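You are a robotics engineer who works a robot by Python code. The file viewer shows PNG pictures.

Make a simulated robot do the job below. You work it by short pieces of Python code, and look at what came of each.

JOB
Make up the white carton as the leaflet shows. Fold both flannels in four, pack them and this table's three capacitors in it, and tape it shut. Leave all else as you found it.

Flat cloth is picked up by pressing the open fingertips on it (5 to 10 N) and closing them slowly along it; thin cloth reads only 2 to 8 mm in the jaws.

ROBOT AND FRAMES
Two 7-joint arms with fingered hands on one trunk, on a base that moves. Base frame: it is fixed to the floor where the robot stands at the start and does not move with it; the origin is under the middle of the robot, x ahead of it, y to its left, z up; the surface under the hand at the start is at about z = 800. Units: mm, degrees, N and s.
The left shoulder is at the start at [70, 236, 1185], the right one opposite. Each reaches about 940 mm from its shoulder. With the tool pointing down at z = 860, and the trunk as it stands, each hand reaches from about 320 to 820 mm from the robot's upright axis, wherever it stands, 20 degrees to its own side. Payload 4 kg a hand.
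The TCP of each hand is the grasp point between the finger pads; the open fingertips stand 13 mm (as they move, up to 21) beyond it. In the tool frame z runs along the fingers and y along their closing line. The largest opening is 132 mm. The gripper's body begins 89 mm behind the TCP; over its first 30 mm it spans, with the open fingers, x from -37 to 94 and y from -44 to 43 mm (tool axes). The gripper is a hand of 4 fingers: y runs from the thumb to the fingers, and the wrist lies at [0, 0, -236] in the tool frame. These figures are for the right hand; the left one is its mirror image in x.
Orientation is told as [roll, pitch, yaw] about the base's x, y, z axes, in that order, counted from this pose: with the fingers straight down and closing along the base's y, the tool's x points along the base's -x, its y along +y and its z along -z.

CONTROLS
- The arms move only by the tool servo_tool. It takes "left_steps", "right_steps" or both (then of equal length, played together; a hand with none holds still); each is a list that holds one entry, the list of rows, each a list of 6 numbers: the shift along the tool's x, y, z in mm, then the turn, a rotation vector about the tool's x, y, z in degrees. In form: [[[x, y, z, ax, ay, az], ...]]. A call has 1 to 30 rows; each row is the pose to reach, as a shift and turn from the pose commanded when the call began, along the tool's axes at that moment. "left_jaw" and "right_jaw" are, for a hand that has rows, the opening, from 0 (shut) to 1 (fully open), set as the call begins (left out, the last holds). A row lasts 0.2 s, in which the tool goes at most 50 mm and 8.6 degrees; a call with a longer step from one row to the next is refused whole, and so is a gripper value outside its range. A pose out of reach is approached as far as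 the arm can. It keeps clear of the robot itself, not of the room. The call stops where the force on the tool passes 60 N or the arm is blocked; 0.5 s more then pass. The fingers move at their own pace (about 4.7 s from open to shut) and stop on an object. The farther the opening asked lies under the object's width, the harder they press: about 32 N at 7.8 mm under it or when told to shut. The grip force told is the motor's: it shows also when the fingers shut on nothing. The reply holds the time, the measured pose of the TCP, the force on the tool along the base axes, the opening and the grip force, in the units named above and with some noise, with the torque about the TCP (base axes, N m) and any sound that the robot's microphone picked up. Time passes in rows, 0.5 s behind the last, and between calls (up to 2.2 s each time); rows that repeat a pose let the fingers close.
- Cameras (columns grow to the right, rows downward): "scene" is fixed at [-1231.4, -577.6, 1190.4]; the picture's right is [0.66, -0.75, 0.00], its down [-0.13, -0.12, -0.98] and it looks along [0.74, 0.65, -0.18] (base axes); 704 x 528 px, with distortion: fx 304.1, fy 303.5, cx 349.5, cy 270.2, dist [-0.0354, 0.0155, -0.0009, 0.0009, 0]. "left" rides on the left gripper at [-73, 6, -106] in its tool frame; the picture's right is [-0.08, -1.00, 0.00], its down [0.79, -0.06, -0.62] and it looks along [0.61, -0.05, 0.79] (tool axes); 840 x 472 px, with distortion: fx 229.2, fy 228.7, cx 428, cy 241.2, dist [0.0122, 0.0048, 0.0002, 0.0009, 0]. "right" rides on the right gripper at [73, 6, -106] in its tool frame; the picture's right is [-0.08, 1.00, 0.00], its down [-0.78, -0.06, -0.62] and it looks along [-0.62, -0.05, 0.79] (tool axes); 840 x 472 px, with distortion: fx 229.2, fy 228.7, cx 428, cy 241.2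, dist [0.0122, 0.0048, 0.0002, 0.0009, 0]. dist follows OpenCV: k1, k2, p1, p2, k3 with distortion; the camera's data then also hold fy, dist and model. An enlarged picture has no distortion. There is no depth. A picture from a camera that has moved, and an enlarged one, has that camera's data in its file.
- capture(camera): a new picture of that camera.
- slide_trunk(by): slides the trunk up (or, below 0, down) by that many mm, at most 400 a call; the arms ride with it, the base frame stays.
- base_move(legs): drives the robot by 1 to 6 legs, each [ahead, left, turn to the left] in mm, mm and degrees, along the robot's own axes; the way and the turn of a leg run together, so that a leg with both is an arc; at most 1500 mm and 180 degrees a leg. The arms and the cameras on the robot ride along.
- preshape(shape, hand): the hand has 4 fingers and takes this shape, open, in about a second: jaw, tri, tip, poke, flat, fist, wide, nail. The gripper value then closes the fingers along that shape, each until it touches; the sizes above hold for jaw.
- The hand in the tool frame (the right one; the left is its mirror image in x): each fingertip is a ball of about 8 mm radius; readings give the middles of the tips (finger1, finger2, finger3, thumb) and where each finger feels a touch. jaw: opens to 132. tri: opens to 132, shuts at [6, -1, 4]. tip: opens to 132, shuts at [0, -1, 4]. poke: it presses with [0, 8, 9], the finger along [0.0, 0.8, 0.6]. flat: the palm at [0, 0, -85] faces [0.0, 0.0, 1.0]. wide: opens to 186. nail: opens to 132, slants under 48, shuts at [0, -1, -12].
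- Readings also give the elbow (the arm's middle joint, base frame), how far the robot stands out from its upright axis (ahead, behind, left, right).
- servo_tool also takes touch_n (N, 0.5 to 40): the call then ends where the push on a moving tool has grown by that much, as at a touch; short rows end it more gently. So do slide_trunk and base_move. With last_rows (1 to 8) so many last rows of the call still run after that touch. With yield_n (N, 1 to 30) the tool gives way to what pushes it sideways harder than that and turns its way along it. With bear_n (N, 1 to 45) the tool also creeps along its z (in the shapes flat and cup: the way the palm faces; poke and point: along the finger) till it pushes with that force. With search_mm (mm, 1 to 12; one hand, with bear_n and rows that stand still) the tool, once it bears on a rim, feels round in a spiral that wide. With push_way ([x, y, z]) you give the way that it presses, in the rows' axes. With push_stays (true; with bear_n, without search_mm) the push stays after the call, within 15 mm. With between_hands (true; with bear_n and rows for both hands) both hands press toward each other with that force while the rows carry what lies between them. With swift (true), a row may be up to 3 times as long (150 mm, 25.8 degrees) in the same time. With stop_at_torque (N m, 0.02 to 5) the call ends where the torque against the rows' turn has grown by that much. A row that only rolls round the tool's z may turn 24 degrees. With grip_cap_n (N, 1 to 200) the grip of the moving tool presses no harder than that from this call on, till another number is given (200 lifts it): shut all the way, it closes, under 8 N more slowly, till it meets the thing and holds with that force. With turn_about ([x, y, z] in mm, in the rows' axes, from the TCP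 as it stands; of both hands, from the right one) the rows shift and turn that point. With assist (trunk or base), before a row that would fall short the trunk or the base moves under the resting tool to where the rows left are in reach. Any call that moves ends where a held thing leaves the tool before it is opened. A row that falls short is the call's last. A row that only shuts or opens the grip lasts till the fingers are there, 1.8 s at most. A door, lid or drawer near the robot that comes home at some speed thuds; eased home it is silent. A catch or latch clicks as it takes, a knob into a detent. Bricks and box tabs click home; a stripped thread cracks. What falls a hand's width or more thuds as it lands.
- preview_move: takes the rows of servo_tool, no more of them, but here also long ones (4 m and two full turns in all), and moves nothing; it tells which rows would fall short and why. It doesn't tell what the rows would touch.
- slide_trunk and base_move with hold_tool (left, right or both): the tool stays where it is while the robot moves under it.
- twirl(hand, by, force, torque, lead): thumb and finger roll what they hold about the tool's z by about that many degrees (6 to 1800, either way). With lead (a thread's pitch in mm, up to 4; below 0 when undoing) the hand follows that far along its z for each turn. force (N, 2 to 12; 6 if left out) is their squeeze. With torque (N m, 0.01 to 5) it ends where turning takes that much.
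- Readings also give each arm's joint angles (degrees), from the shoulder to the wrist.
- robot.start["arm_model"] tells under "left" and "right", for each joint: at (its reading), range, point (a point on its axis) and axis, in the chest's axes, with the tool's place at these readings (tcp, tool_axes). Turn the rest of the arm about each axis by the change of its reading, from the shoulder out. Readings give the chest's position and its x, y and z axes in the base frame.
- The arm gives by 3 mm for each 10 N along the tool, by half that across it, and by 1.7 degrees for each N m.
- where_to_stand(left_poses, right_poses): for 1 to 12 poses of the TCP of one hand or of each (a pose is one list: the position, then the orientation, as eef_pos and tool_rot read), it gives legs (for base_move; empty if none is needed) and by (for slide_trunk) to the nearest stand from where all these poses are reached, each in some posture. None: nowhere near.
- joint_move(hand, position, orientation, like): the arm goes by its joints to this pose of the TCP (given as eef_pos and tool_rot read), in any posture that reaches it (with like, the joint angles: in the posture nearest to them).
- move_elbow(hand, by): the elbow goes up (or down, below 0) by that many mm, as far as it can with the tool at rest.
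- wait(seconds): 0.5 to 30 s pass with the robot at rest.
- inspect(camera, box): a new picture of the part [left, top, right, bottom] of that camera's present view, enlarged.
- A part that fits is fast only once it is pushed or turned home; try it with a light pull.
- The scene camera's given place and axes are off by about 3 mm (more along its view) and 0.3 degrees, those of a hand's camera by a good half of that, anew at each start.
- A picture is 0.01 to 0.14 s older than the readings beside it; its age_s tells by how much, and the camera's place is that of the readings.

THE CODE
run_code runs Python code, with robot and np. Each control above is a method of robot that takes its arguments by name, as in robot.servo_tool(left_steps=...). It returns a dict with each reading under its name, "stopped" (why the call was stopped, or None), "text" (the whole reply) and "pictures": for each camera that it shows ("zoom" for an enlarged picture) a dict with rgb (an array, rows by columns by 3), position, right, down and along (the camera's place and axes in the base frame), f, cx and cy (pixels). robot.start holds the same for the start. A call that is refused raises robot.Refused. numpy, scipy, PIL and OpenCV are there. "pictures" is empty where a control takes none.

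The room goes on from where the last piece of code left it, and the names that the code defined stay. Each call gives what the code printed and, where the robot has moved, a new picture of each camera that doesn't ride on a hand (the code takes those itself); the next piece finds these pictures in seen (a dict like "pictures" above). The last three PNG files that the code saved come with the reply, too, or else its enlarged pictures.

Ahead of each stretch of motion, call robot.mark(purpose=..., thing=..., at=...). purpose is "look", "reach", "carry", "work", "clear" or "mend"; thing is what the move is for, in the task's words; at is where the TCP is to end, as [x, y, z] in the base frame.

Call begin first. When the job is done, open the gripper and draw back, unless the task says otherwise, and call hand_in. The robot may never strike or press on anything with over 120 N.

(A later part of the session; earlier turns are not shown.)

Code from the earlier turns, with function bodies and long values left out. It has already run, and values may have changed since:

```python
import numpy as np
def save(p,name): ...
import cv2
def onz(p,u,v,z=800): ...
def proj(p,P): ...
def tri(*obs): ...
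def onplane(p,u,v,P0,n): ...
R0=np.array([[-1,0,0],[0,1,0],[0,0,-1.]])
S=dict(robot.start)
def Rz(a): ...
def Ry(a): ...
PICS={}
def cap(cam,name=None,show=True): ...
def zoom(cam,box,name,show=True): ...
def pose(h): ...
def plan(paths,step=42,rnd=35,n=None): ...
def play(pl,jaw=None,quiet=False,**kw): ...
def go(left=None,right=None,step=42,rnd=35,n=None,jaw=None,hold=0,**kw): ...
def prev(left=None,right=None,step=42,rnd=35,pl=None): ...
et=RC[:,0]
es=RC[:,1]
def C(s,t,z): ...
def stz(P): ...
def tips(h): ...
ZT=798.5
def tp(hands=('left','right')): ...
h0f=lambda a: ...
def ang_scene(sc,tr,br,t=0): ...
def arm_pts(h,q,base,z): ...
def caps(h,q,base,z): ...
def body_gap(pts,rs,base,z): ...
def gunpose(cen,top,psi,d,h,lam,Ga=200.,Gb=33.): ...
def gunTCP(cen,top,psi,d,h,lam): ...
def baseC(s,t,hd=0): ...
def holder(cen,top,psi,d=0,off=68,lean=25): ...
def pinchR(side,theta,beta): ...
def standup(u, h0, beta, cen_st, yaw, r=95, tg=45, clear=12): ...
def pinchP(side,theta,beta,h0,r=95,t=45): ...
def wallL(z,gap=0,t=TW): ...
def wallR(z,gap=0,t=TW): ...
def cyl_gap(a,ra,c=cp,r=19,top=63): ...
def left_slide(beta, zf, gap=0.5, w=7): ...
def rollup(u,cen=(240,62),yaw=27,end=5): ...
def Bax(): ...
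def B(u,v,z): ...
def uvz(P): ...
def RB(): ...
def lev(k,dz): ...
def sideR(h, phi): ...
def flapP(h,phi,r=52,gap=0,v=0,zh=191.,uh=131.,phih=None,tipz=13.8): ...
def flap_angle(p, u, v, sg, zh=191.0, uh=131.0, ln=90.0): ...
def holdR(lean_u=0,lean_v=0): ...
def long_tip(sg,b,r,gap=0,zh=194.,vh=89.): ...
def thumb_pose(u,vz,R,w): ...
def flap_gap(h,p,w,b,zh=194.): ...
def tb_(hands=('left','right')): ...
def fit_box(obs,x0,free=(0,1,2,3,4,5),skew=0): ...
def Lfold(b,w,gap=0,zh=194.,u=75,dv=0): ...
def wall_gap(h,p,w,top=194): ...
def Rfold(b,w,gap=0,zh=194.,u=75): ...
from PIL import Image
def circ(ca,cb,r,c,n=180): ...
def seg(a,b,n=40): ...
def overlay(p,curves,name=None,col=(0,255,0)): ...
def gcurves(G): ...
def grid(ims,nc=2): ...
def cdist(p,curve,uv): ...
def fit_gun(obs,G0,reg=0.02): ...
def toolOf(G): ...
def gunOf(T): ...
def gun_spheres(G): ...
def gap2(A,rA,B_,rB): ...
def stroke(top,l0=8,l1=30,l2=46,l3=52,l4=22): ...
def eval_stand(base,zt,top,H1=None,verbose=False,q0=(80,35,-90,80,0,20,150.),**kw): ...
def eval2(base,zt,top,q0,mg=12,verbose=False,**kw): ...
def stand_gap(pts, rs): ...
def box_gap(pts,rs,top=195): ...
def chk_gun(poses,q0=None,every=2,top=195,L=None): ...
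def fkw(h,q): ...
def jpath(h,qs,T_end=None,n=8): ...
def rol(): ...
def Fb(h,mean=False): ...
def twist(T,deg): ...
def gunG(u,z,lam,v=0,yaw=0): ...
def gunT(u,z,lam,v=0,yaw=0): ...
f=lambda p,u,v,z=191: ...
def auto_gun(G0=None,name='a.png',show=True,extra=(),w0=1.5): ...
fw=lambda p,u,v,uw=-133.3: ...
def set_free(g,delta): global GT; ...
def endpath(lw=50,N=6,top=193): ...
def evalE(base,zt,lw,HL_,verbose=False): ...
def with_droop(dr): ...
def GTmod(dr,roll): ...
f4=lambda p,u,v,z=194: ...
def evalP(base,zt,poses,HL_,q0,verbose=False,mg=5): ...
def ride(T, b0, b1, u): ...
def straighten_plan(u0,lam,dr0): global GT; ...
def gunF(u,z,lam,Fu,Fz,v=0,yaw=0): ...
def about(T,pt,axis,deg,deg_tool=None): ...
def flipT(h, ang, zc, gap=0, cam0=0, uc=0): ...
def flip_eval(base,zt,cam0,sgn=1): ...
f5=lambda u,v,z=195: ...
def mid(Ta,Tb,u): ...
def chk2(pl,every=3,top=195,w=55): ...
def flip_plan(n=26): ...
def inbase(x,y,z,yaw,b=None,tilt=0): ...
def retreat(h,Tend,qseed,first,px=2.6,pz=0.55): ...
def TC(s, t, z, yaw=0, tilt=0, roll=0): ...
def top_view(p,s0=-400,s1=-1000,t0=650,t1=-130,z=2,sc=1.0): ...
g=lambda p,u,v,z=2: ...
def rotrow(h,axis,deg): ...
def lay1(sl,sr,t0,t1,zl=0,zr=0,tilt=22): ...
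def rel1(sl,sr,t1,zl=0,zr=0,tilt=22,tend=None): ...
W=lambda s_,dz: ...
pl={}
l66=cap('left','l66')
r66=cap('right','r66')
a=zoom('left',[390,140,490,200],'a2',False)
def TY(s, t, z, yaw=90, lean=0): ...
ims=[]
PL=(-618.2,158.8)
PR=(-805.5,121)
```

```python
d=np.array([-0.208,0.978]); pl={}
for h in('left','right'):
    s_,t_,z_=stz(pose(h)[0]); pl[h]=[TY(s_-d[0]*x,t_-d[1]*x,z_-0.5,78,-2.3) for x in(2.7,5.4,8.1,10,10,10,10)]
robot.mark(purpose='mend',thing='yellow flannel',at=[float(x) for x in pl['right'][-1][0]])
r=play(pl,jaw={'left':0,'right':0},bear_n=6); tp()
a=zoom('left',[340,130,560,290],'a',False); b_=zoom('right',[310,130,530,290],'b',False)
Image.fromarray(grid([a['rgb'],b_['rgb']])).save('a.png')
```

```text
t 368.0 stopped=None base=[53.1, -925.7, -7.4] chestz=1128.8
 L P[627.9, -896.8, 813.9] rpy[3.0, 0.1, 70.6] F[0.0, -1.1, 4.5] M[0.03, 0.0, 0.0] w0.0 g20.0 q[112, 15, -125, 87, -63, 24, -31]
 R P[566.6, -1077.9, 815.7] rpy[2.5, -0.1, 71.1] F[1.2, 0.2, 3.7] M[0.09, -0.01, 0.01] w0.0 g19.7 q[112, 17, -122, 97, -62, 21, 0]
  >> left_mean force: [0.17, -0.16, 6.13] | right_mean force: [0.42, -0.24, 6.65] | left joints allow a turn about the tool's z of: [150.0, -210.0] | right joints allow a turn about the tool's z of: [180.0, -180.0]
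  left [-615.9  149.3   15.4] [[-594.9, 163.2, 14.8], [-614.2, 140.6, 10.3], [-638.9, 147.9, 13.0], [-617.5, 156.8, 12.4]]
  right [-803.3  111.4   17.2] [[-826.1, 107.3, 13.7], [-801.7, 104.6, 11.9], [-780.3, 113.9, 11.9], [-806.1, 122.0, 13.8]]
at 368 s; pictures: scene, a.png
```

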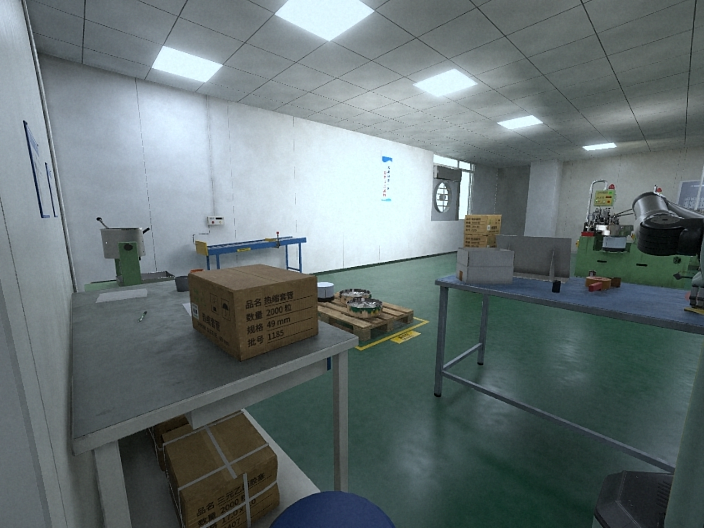

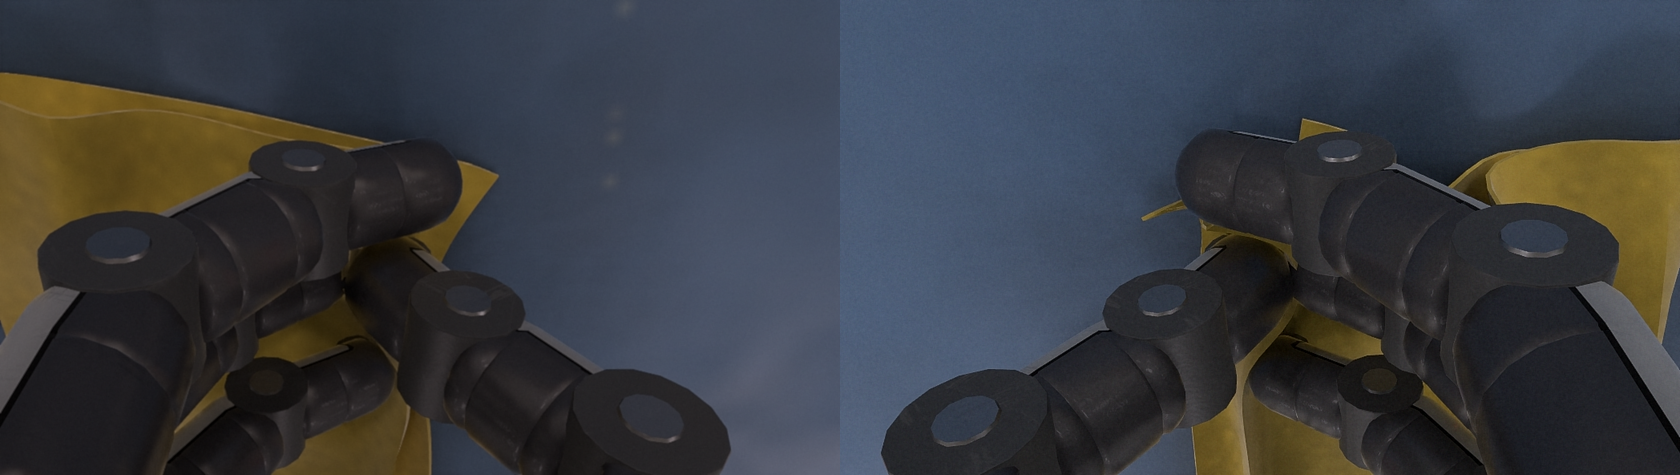

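```python
pl={}
for h in('left','right'):
    s_,t_,z_=stz(pose(h)[0]); pl[h]=[TY(s_,t_-x,z_+z,78,0) for x,z in((0,6),(3,18),(7,32),(10,40))]
robot.mark(purpose='mend',thing='yellow flannel',at=[float(x) for x in pl['right'][-1][0]])
r=play(pl); tp()
l68=cap('left','l68'); r68=cap('right','r68')
```

```text
t 369.7 stopped=None base=[53.1, -925.7, -7.4] chestz=1128.8
 L P[617.0, -895.3, 852.7] rpy[-0.2, -0.4, 70.8] F[-1.3, -2.6, 0.0] M[0.0, -0.08, -0.02] w0.0 g20.0 q[116, 18, -122, 95, -65, 22, -27]
 R P[556.5, -1076.7, 854.1] rpy[0.4, -0.1, 70.7] F[0.6, 2.2, -0.1] M[0.04, -0.03, 0.02] w0.0 g20.4 q[117, 19, -120, 102, -65, 21, 3]
  >> left joints allow a turn about the tool's z of: [150.0, -200.0] | right joints allow a turn about the tool's z of: [170.0, -180.0]
  left [-615.8  138.3   54.2] [[-594.8, 152.2, 54.3], [-614.3, 130.2, 47.7], [-638.8, 137.1, 51.8], [-617.3, 144.7, 51.3]]
  right [-803.4  101.2   55.6] [[-828.8, 105.9, 55.1], [-801.2, 93.3, 49.7], [-781.8, 108.1, 52.7], [-804.9, 108.2, 53.5]]
at 370 s; pictures: scene, l68.png, r68.png
```

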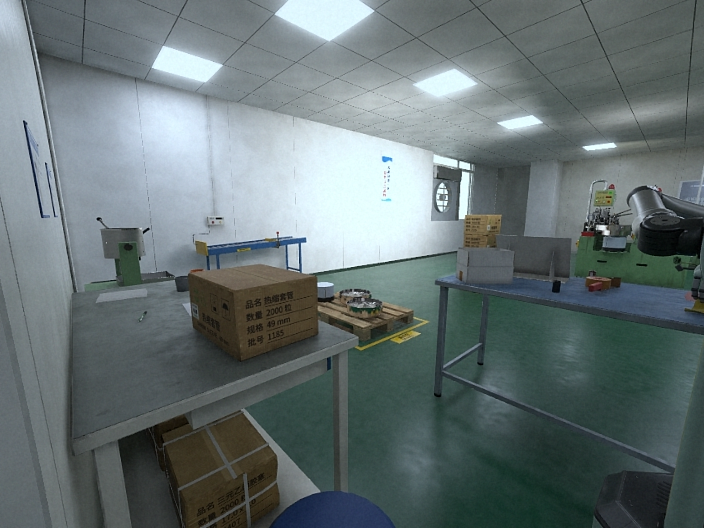

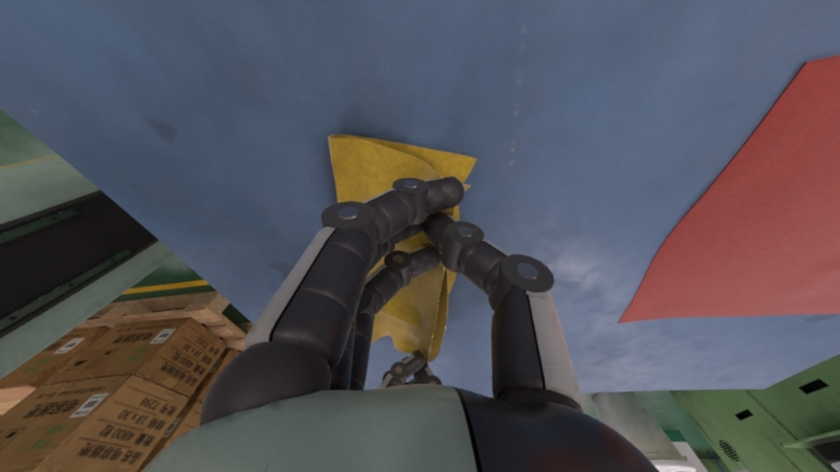

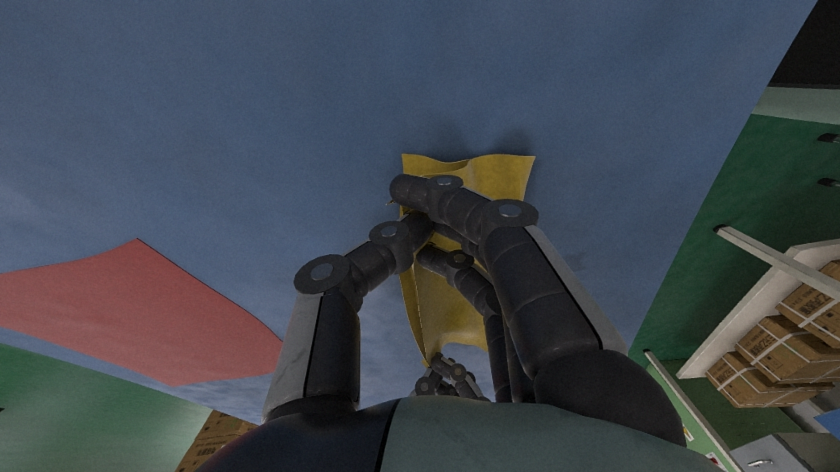

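```python
WL=[TY(-612,140,150,84),TY(-610.5,150,258,90,3)]; WR=[TY(-800,122,151,84),TY(-799.5,150,260,90,3)]
pl=plan({'left':WL,'right':WR},step=32)
print(len(pl['left']),[round(float(np.linalg.norm(a[0]-b_[0])),1) for a,b_ in zip(pl['left'],pl['right'])]); _=prev(pl=pl)
robot.mark(purpose='mend',thing='yellow flannel',at=[float(x) for x in pl['right'][-1][0]])
r=play(pl); tp()
l69=cap('left','l69'); r69=cap('right','r69'); z=zoom('scene',[624,250,704,330],'z62')
```

```text
9 [190.9, 190.2, 189.5, 189.0, 188.7, 188.7, 188.8, 188.9, 189.0]
every row is in reach
left fingertips at the last pose, as now bent (base frame): [[640.0, -870.0, 1056.0], [620.0, -891.0, 1049.0], [629.0, -915.0, 1053.0], [635.0, -893.0, 1052.0]]
right fingertips at the last pose, as now bent (base frame): [[613.0, -1104.0, 1057.0], [598.0, -1078.0, 1050.0], [611.0, -1057.0, 1053.0], [613.0, -1080.0, 1055.0]]
t 372.0 stopped=None base=[53.1, -925.7, -7.4] chestz=1128.3
 L P[628.7, -892.6, 1055.6] rpy[-3.0, -0.1, 82.8] F[-0.4, -1.8, -0.3] M[-0.02, -0.03, -0.01] w0.0 g19.9 q[139, 14, -125, 87, -72, 45, -24]
 R P[605.8, -1079.5, 1056.1] rpy[-2.9, -0.1, 82.5] F[0.4, 1.6, 0.0] M[0.02, 0.04, 0.02] w0.0 g19.7 q[138, 11, -124, 84, -72, 46, -22]
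  >> left joints allow a turn about the tool's z of: [160.0, -200.0] | right joints allow a turn about the tool's z of: [200.0, -160.0]
  left [-611.6  149.6  257.1] [[-588.2, 158.8, 257.5], [-611.9, 141.6, 250.2], [-634.4, 153.3, 255.0], [-611.8, 156.3, 254.5]]
  right [-799.9  150.5  257.6] [[-823.9, 160.3, 257.7], [-799.4, 142.7, 251.2], [-776.2, 152.8, 255.5], [-800.0, 157.7, 256.0]]
at 373 s; pictures: scene, l69.png, r69.png, z62.png
```

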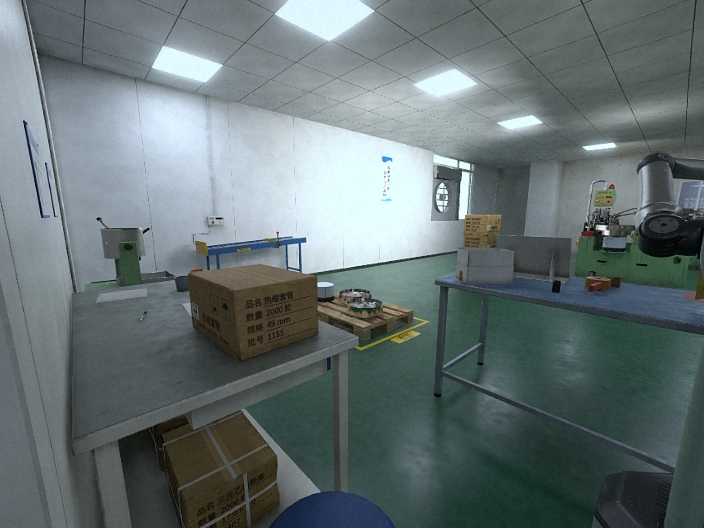

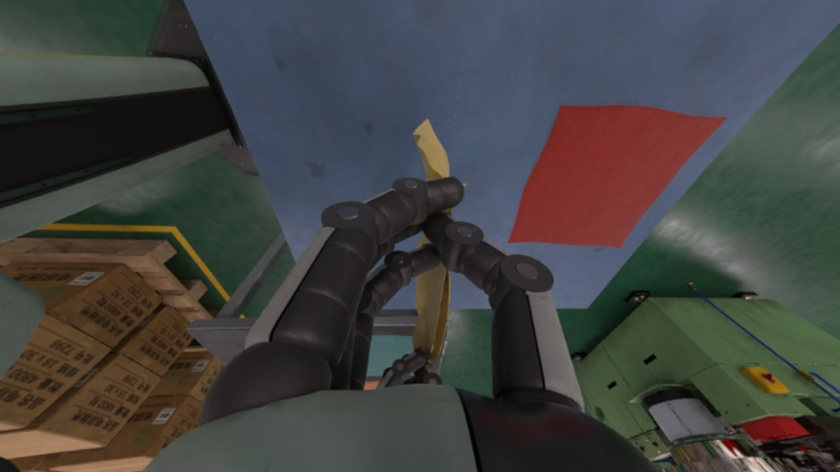

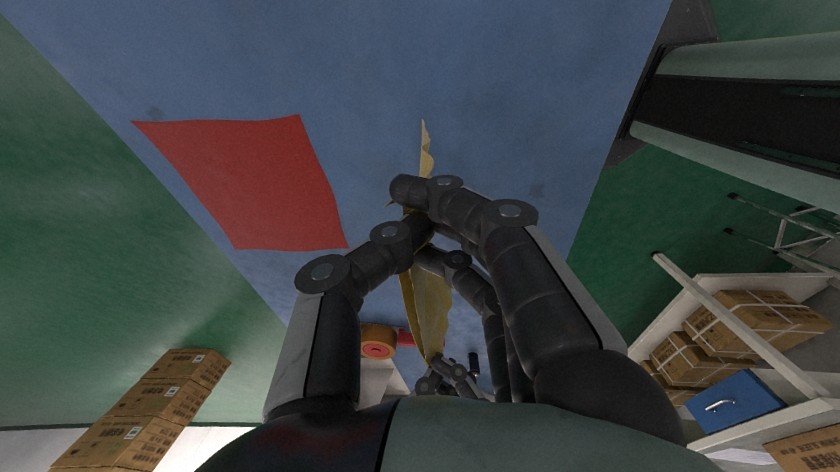

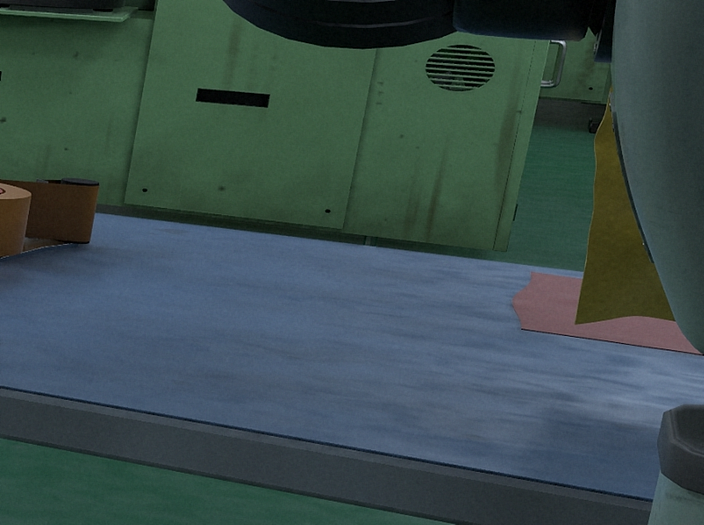

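```python
Xc=stz(onplane(z,576,323,C(0,148,0),et)); print(Xc, stz(onplane(PICS['z62'],640,316,C(0,148,0),et)), 'red corner check',stz(onz(z,521,329,ZT+1)))
X,e=tri((z,576,323),(l69,428,119)); print(stz(X),e)
Lh=257-stz(X)[2]; print('hang',Lh)
```

```text
[-591.8  148.    48.4] [-617.1  148.    58.3] red corner check [-573.2  354.3    1. ]
[-593.   158.4   46.7] [1.0, 1.0]
hang 210.32296349191154
at 373 s; pictures: none, as the robot has not moved
```

```python
w=[(136,214,3),(66,150,5),(0,84,6)]
pl=plan({'left':[TY(-611,t,z_,90,k) for t,z_,k in w],'right':[TY(-799.5,t,z_+1.5,90,k) for t,z_,k in w]},step=26)
print(len(pl['left'])); _=prev(pl=pl)
robot.mark(purpose='work',thing='yellow flannel',at=[float(x) for x in pl['right'][-1][0]])
r=play(pl); tp()
l70=cap('left','l70'); r70=cap('right','r70')
Image.fromarray(grid([top_view(l70,-500,-900,220,-60,2,1.6),top_view(r70,-500,-900,220,-60,2,1.6)])).save('b.png')
```

```text
11
every row is in reach
left fingertips at the last pose, as now bent (base frame): [[492.0, -851.0, 882.0], [472.0, -872.0, 874.0], [480.0, -896.0, 879.0], [487.0, -874.0, 878.0]]
right fingertips at the last pose, as now bent (base frame): [[464.0, -1084.0, 883.0], [449.0, -1059.0, 875.0], [463.0, -1038.0, 880.0], [464.0, -1061.0, 881.0]]
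t 376.3 stopped=None base=[53.1, -925.7, -7.4] chestz=1128.2
 L P[479.7, -873.6, 880.9] rpy[-6.0, -0.3, 82.5] F[-0.2, -1.4, 0.2] M[-0.03, 0.0, -0.01] w0.0 g19.1 q[127, 26, -118, 130, -62, 12, 11]
 R P[456.6, -1060.5, 882.4] rpy[-6.0, 0.0, 82.6] F[0.5, 1.2, -0.4] M[0.05, 0.06, 0.02] w0.0 g20.2 q[126, 22, -117, 128, -62, 13, 13]
  >> left joints allow a turn about the tool's z of: [180.0, -160.0] | right joints allow a turn about the tool's z of: [160.0, -190.0]
  left [-611.6   -0.6   82.4] [[-588.2, 8.6, 83.4], [-611.8, -8.2, 75.1], [-634.4, 3.1, 80.4], [-611.8, 6.2, 80.2]]
  right [-799.9    0.    83.9] [[-823.8, 9.9, 84.5], [-799.4, -7.4, 77.1], [-777.7, 4.8, 83.0], [-800.0, 7.4, 82.7]]
at 376 s; pictures: scene, l70.png, r70.png, b.png
```

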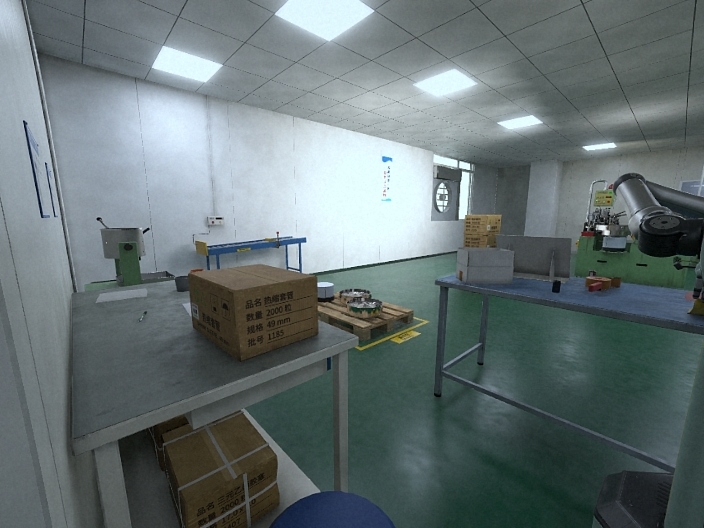

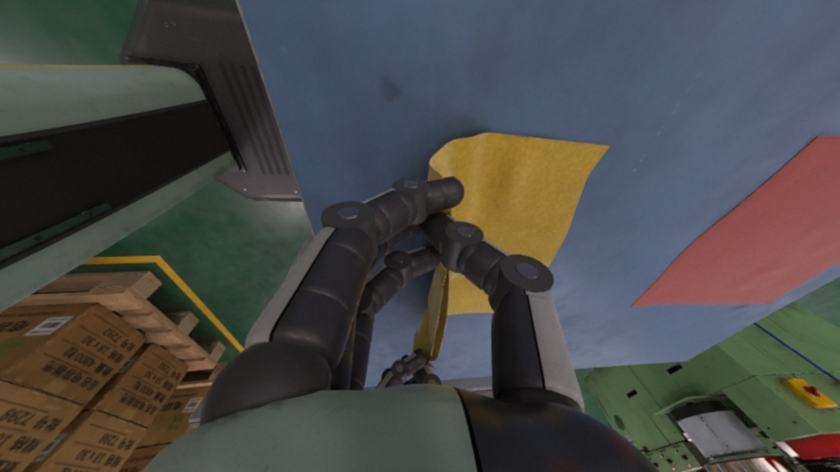

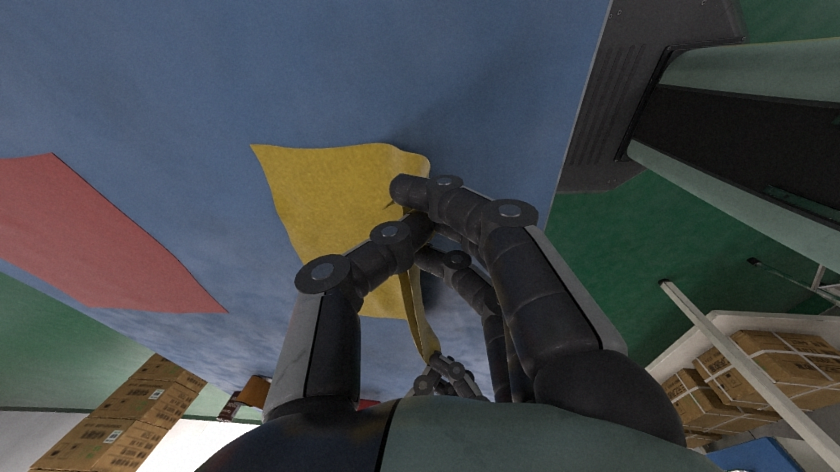

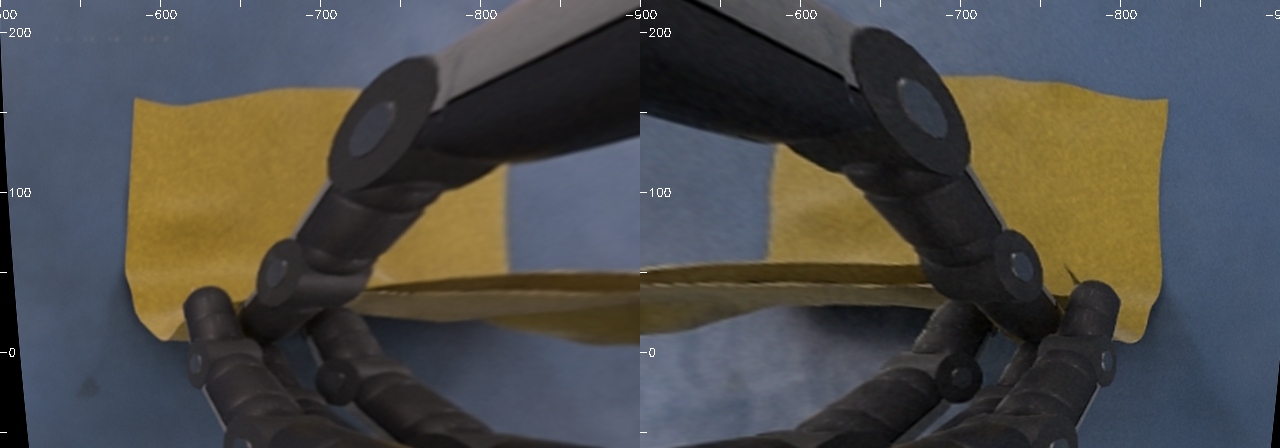

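```python
print(g(l70,609,146),g(r70,250,144))
w=[(26,73,3),(72,64,0),(106,40,-2),(119.5,17.5,-2.5)]
pl=plan({'left':[TY(-611.5,t,z_,90,k) for t,z_,k in w],'right':[TY(-800,t,z_+2,90,k) for t,z_,k in w]},step=20,rnd=24)
print(len(pl['left']))
robot.mark(purpose='work',thing='yellow flannel',at=[float(x) for x in pl['right'][-1][0]])
r=play(pl); tp()
l71=cap('left','l71'); r71=cap('right','r71')
Image.fromarray(grid([top_view(l71,-500,-900,220,-60,2,1.6),top_view(r71,-500,-900,220,-60,2,1.6)])).save('b.png')
```

```text
[-584.2  158.8    2. ] [-829.7  157.4    2. ]
9
t 378.5 stopped=None base=[53.1, -925.7, -7.4] chestz=1128.0
 L P[598.5, -888.4, 815.0] rpy[2.3, -0.1, 82.6] F[-0.5, -2.1, 1.0] M[0.01, -0.01, -0.01] w0.0 g20.0 q[115, 17, -127, 97, -59, 22, -13]
 R P[574.5, -1075.8, 817.0] rpy[2.6, -0.2, 82.8] F[-0.2, 1.8, 2.2] M[0.02, -0.02, 0.02] w0.0 g19.9 q[115, 14, -126, 95, -59, 24, -11]
  >> left joints allow a turn about the tool's z of: [170.0, -190.0] | right joints allow a turn about the tool's z of: [190.0, -170.0]
  left [-611.3  119.1   16.5] [[-587.9, 128.3, 16.1], [-611.5, 110.5, 10.3], [-634.1, 122.5, 14.0], [-611.5, 125.6, 13.3]]
  right [-800.2  118.9   18.5] [[-824.1, 128.8, 17.6], [-800.0, 109.5, 12.8], [-778.0, 123.4, 17.0], [-800.4, 125.3, 17.1]]
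at 378 s; pictures: scene, l71.png, r71.png, b.png
```

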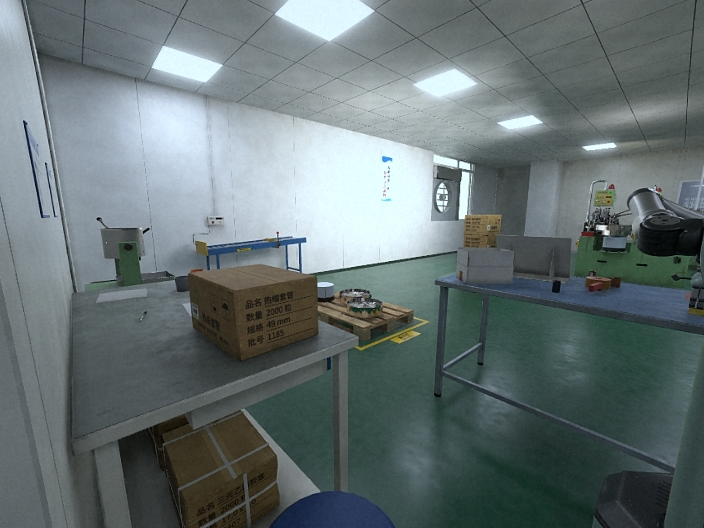

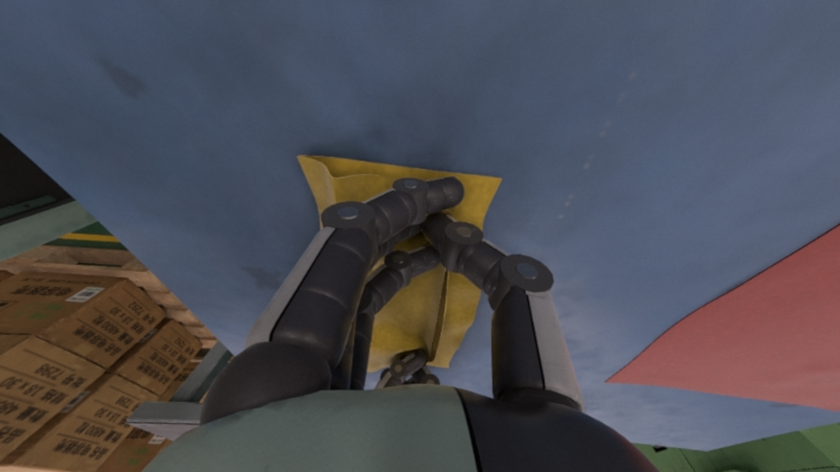

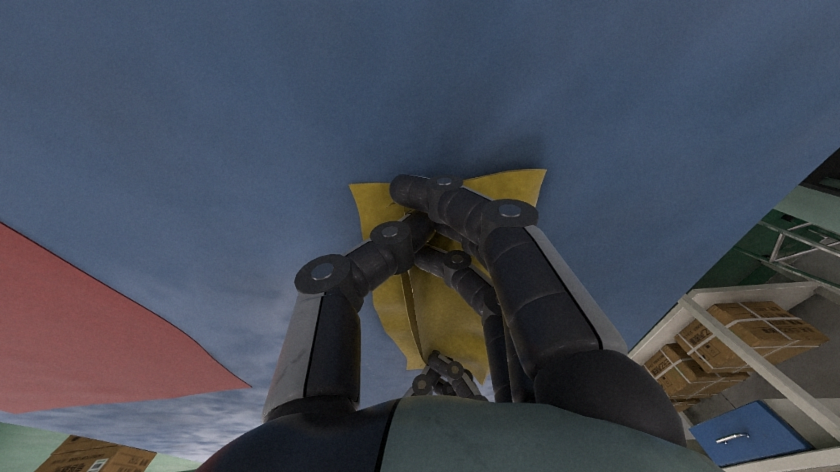

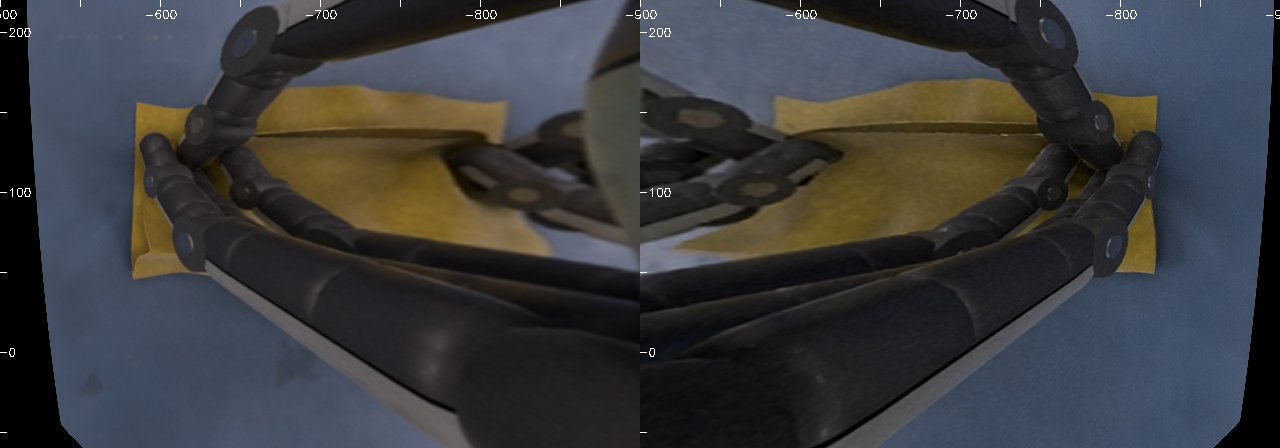

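```python
a=zoom('left',[280,135,400,245],'a',False); b_=zoom('right',[440,140,570,230],'b',False)
c=zoom('scene',[676,296,704,317],'c',False)
Image.fromarray(grid([a['rgb'],b_['rgb']])).save('a.png'); save(c,'c.png')
a=zoom('left',[405,120,500,200],'a',False)
Image.fromarray(grid([cv2.resize(l70['rgb'][110:220,400:560],None,fx=5,fy=5,interpolation=cv2.INTER_CUBIC),cv2.resize(l69['rgb'][100:210,360:520],None,fx=5,fy=5,interpolation=cv2.INTER_CUBIC)])).save('b.png')
```

```text
at 378 s; pictures: a.png, c.png, b.png
```

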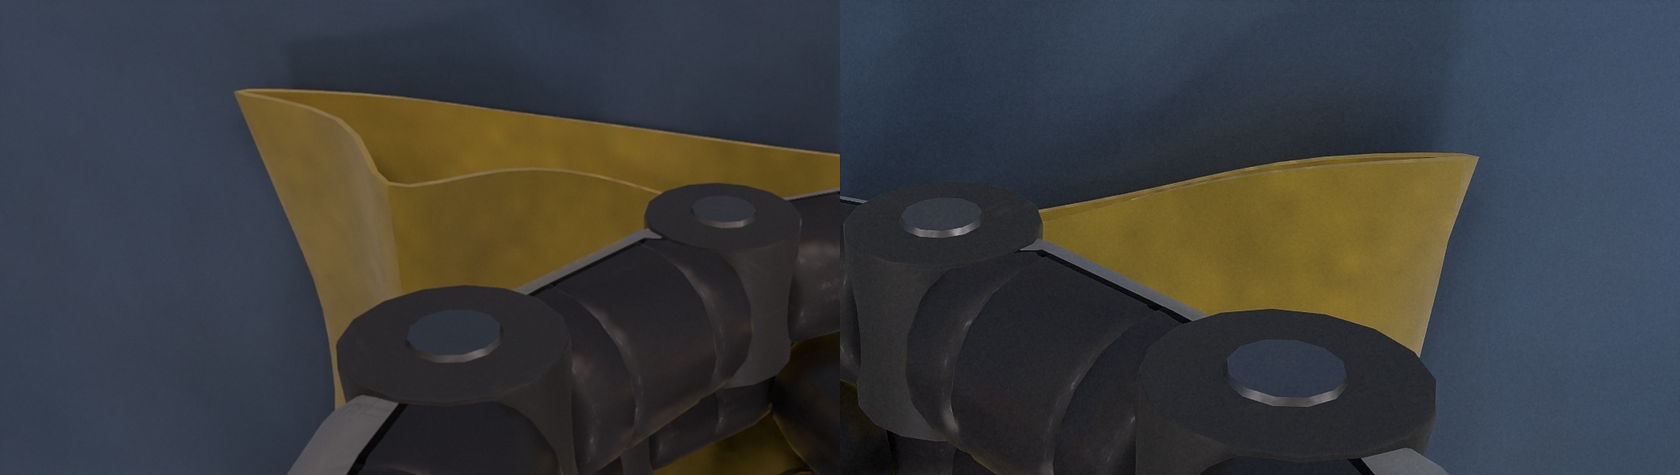

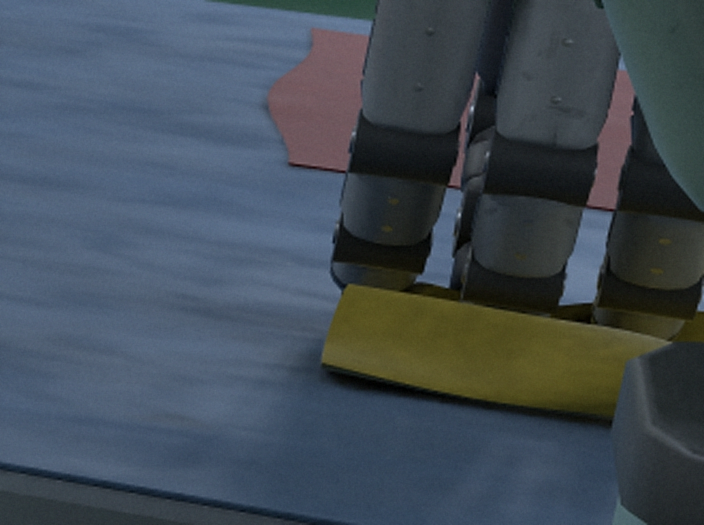

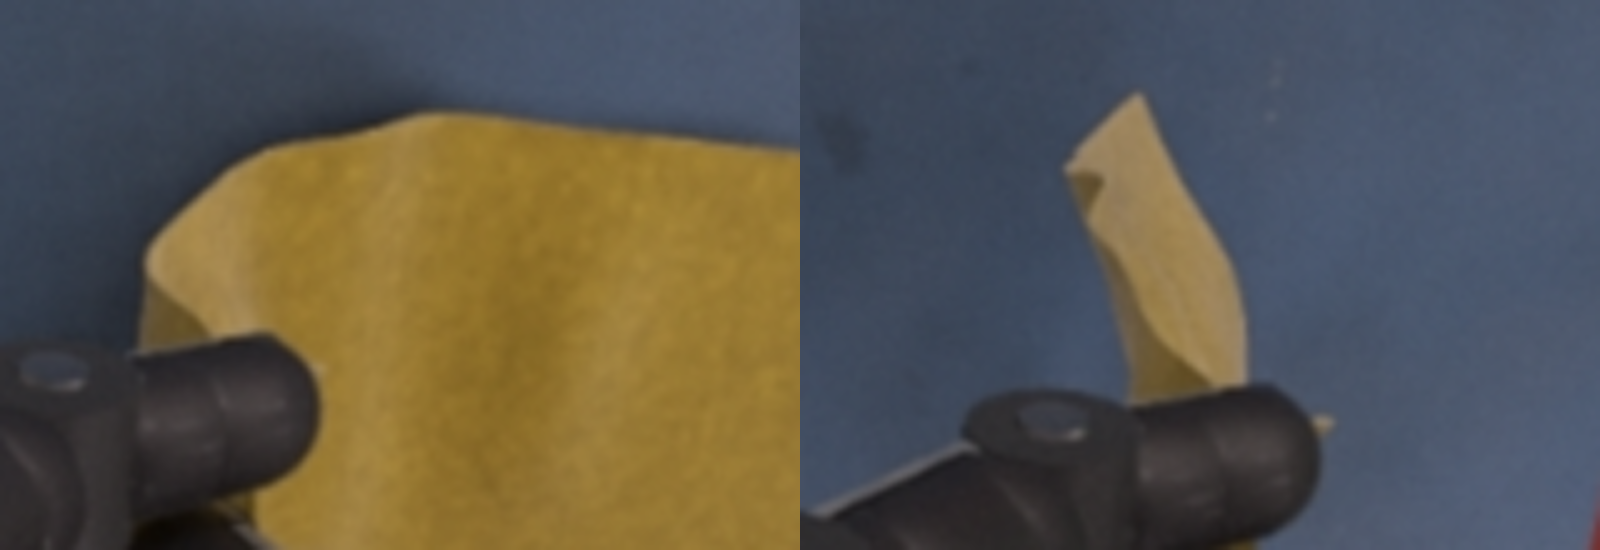

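```python
w=[(100,52,0),(50,70,3),(-4,58,6),(28,60,2),(62,42,-1),(72,17.5,-2.5)]
pl=plan({'left':[TY(-611.5,t,z_,90,k) for t,z_,k in w],'right':[TY(-800,t,z_+2,90,k) for t,z_,k in w]},step=24,rnd=14)
print(len(pl['left']))
robot.mark(purpose='mend',thing='yellow flannel',at=[float(x) for x in pl['right'][-1][0]])
r=play(pl); tp()
l72=cap('left','l72'); r72=cap('right','r72')
```

```text
12
t 381.4 stopped=None base=[53.0, -925.7, -7.4] chestz=1128.2
 L P[551.2, -882.2, 814.7] rpy[2.3, -0.1, 82.8] F[-0.2, -2.1, 1.4] M[0.02, 0.0, -0.01] w0.0 g20.1 q[116, 21, -125, 108, -59, 18, -6]
 R P[527.3, -1069.4, 816.9] rpy[2.4, -0.1, 82.9] F[0.2, 1.9, 2.2] M[-0.01, -0.04, 0.02] w0.0 g19.6 q[116, 17, -125, 106, -58, 19, -4]
  >> left joints allow a turn about the tool's z of: [170.0, -180.0] | right joints allow a turn about the tool's z of: [180.0, -170.0]
  left [-611.1   71.4   16.2] [[-587.7, 80.6, 15.8], [-611.1, 62.7, 8.9], [-633.9, 74.9, 13.7], [-611.1, 78.0, 13.1]]
  right [-799.8   71.3   18.4] [[-823.7, 81.2, 17.5], [-798.8, 62.0, 11.9], [-777.6, 75.8, 16.8], [-800.0, 77.7, 17.0]]
at 381 s; pictures: scene, l72.png, r72.png
```

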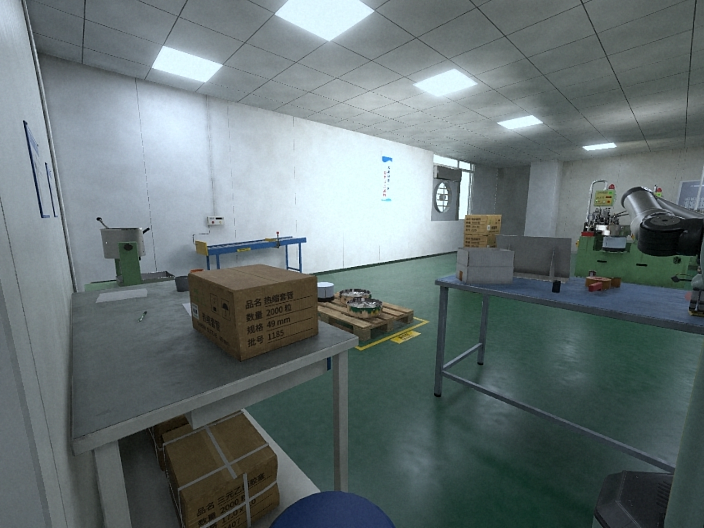

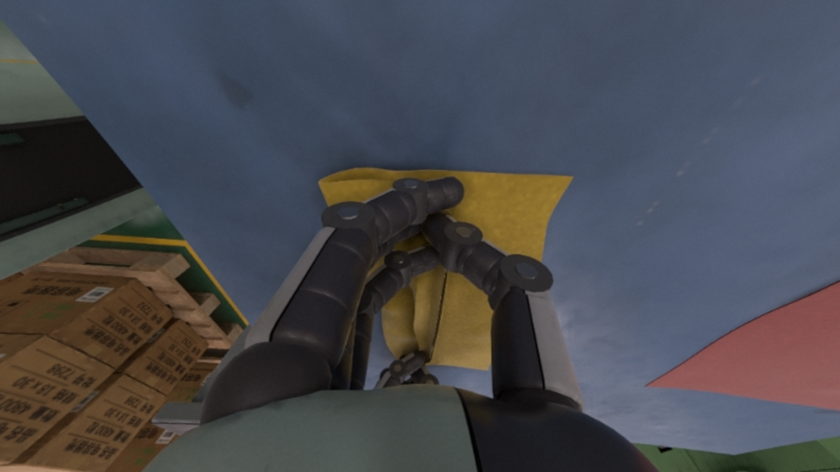

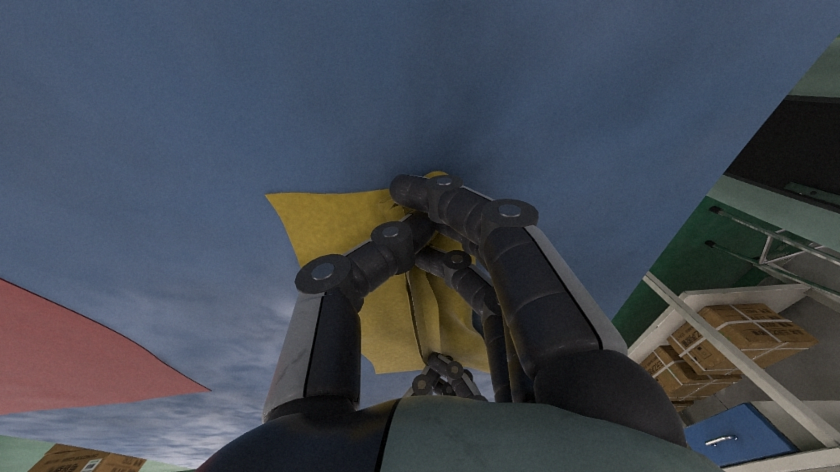

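```python
pl={}
for h in('left','right'):
    s_,t_,z_=stz(pose(h)[0]); pl[h]=[TY(s_,t_+x,z_-0.5,90,-2.8) for x in(0,1,3.5,6.3,9,11.5,13)]
robot.mark(purpose='clear',thing='yellow flannel',at=[float(x) for x in C(-800,128,42)])
r=play(pl,jaw={'left':26/132,'right':26/132},bear_n=3,quiet=True); tp()
w=[(86,36),(106,46),(126,44)]
r=go(left=[TY(-612,t,z_,90,0) for t,z_ in w],right=[TY(-797,t,z_+2,90,0) for t,z_ in w],n=4,rnd=12); tp()
l73=cap('left','l73'); r73=cap('right','r73')
Image.fromarray(grid([top_view(l73,-500,-900,220,-60,2,1.6),top_view(r73,-500,-900,220,-60,2,1.6)])).save('b.png')
```

```text
left [-610.7   83.7   14.1] [[-587.0, 68.3, 11.3], [-611.5, 65.2, 10.8], [-632.8, 68.7, 10.8], [-610.8, 97.4, 12.5]]
  right [-800.6   84.6   18.6] [[-823.7, 66.9, 14.8], [-800.8, 65.1, 14.7], [-777.2, 66.7, 15.4], [-800.4, 103.3, 15.6]]
t 384.5 stopped=stopped in row 3 (right hand): the held thing left the tool; the commanded pose is now the measured one base=[53.1, -925.7, -7.4] chestz=1128.0
 L P[592.2, -888.0, 842.3] rpy[0.3, 0.2, 82.7] F[-0.1, 0.0, -0.2] M[-0.01, -0.03, 0.02] w25.2 g0.2 q[118, 20, -125, 102, -61, 21, -10]
 R P[569.6, -1071.5, 843.1] rpy[0.3, 0.1, 82.8] F[0.0, -0.1, -0.1] M[0.01, 0.0, -0.01] w25.6 g0.1 q[118, 15, -125, 99, -60, 23, -8]
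  >> left joints allow a turn about the tool's z of: [170.0, -190.0] | right joints allow a turn about the tool's z of: [190.0, -170.0] | stopped in row 3 (right hand): the held thing left the tool; the commanded pose is now the measured one
  left [-611.7  112.8   43.8] [[-588.5, 91.5, 38.6], [-611.1, 92.1, 38.7], [-634.5, 92.6, 39.5], [-612.0, 134.5, 40.6]]
  right [-796.5  113.5   44.6] [[-820.1, 92.4, 39.7], [-796.2, 92.3, 39.6], [-773.3, 93.5, 39.3], [-796.7, 136.1, 40.3]]
at 384 s; pictures: scene, l73.png, r73.png, b.png
```

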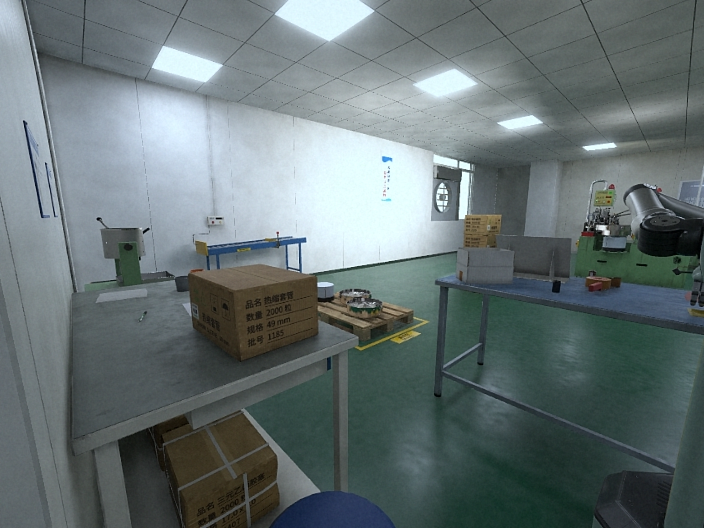

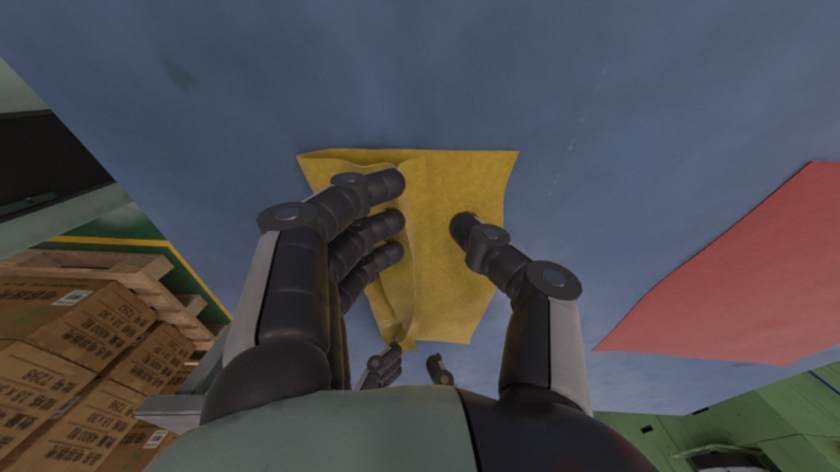

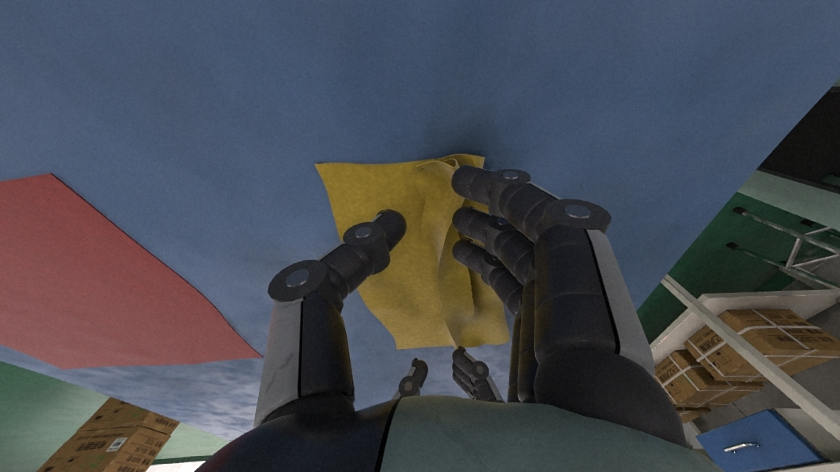

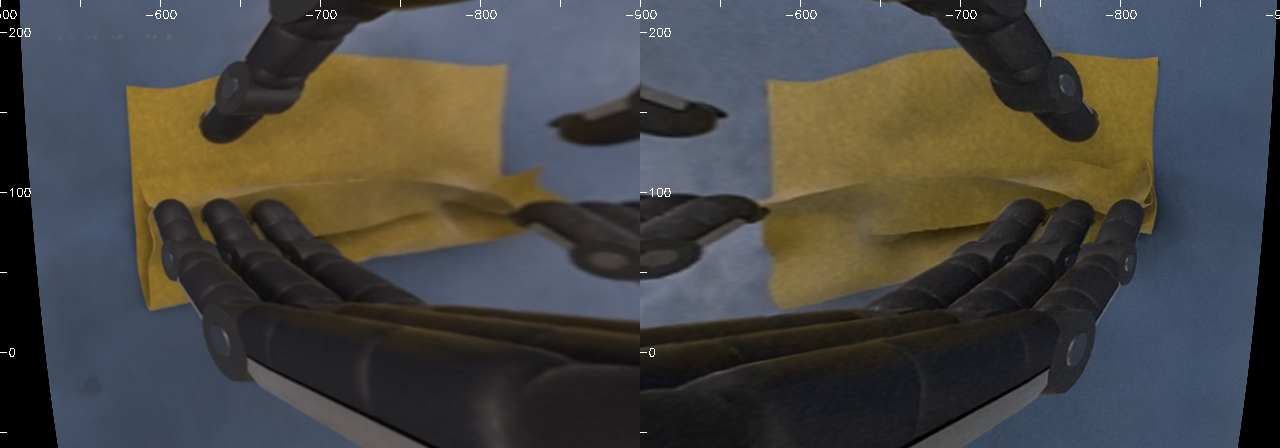

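```python
print(g(l73,519,151),g(l73,510,172),g(r73,315,164),g(r73,322,185))
PL=(-608.5,137); PR=(-797.5,153.5)
robot.mark(purpose='mend',thing='yellow flannel',at=[float(x) for x in C(*PR,16)])
r=go(left=[TY(-609,134,36,94,-0.9),TY(*PL,16.5,94,-0.9)],right=[TY(-797.5,149,38,94,-0.9),TY(*PR,18.5,94,-0.9)],n=5,rnd=12,jaw={'left':17/132,'right':17/132},quiet=True)
r=play({'left':[TY(*PL,14.5,94,-0.9)]*3,'right':[TY(*PR,16.5,94,-0.9)]*3},bear_n=6); tp()
for h in('left','right'): print(h,'offset',-(np.array(S[h+'_moment'])@es+(0.04 if h=='left' else 0.0))/S[h+'_force'][2]*1000)
l74=cap('left','l74'); r74=cap('right','r74')
```

```text
[-578.8  166.7    2. ] [-592.5  165.2    2. ] [-823.2  184.1    2. ] [-808.6  184.9    2. ]
t 386.8 stopped=None base=[53.1, -925.7, -7.4] chestz=1128.4
 L P[616.0, -888.1, 813.4] rpy[0.3, -0.1, 86.7] F[0.0, 0.5, 7.5] M[0.03, -0.12, 0.03] w17.2 g0.1 q[114, 17, -126, 94, -60, 20, -11]
 R P[608.2, -1077.0, 815.2] rpy[0.8, -0.2, 86.7] F[-0.7, -0.1, 8.1] M[-0.01, 0.1, -0.01] w16.8 g0.1 q[114, 11, -128, 88, -58, 25, -18]
  >> left_mean force: [0.01, 0.29, 6.49] | right_mean force: [-0.35, -0.23, 6.54] | left joints allow a turn about the tool's z of: [170.0, -190.0] | right joints allow a turn about the tool's z of: [200.0, -160.0]
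  left [-608.8  136.4   14.9] [[-587.0, 118.9, 10.3], [-609.6, 118.9, 9.2], [-632.8, 120.9, 10.0], [-607.5, 154.0, 11.7]]
  right [-797.1  152.5   16.7] [[-821.2, 137.9, 11.7], [-797.9, 135.8, 11.8], [-775.5, 133.9, 10.8], [-795.3, 170.6, 13.2]]
left offset 10.033949984998788
right offset -12.091173490939903
at 387 s; pictures: scene, l74.png, r74.png
```

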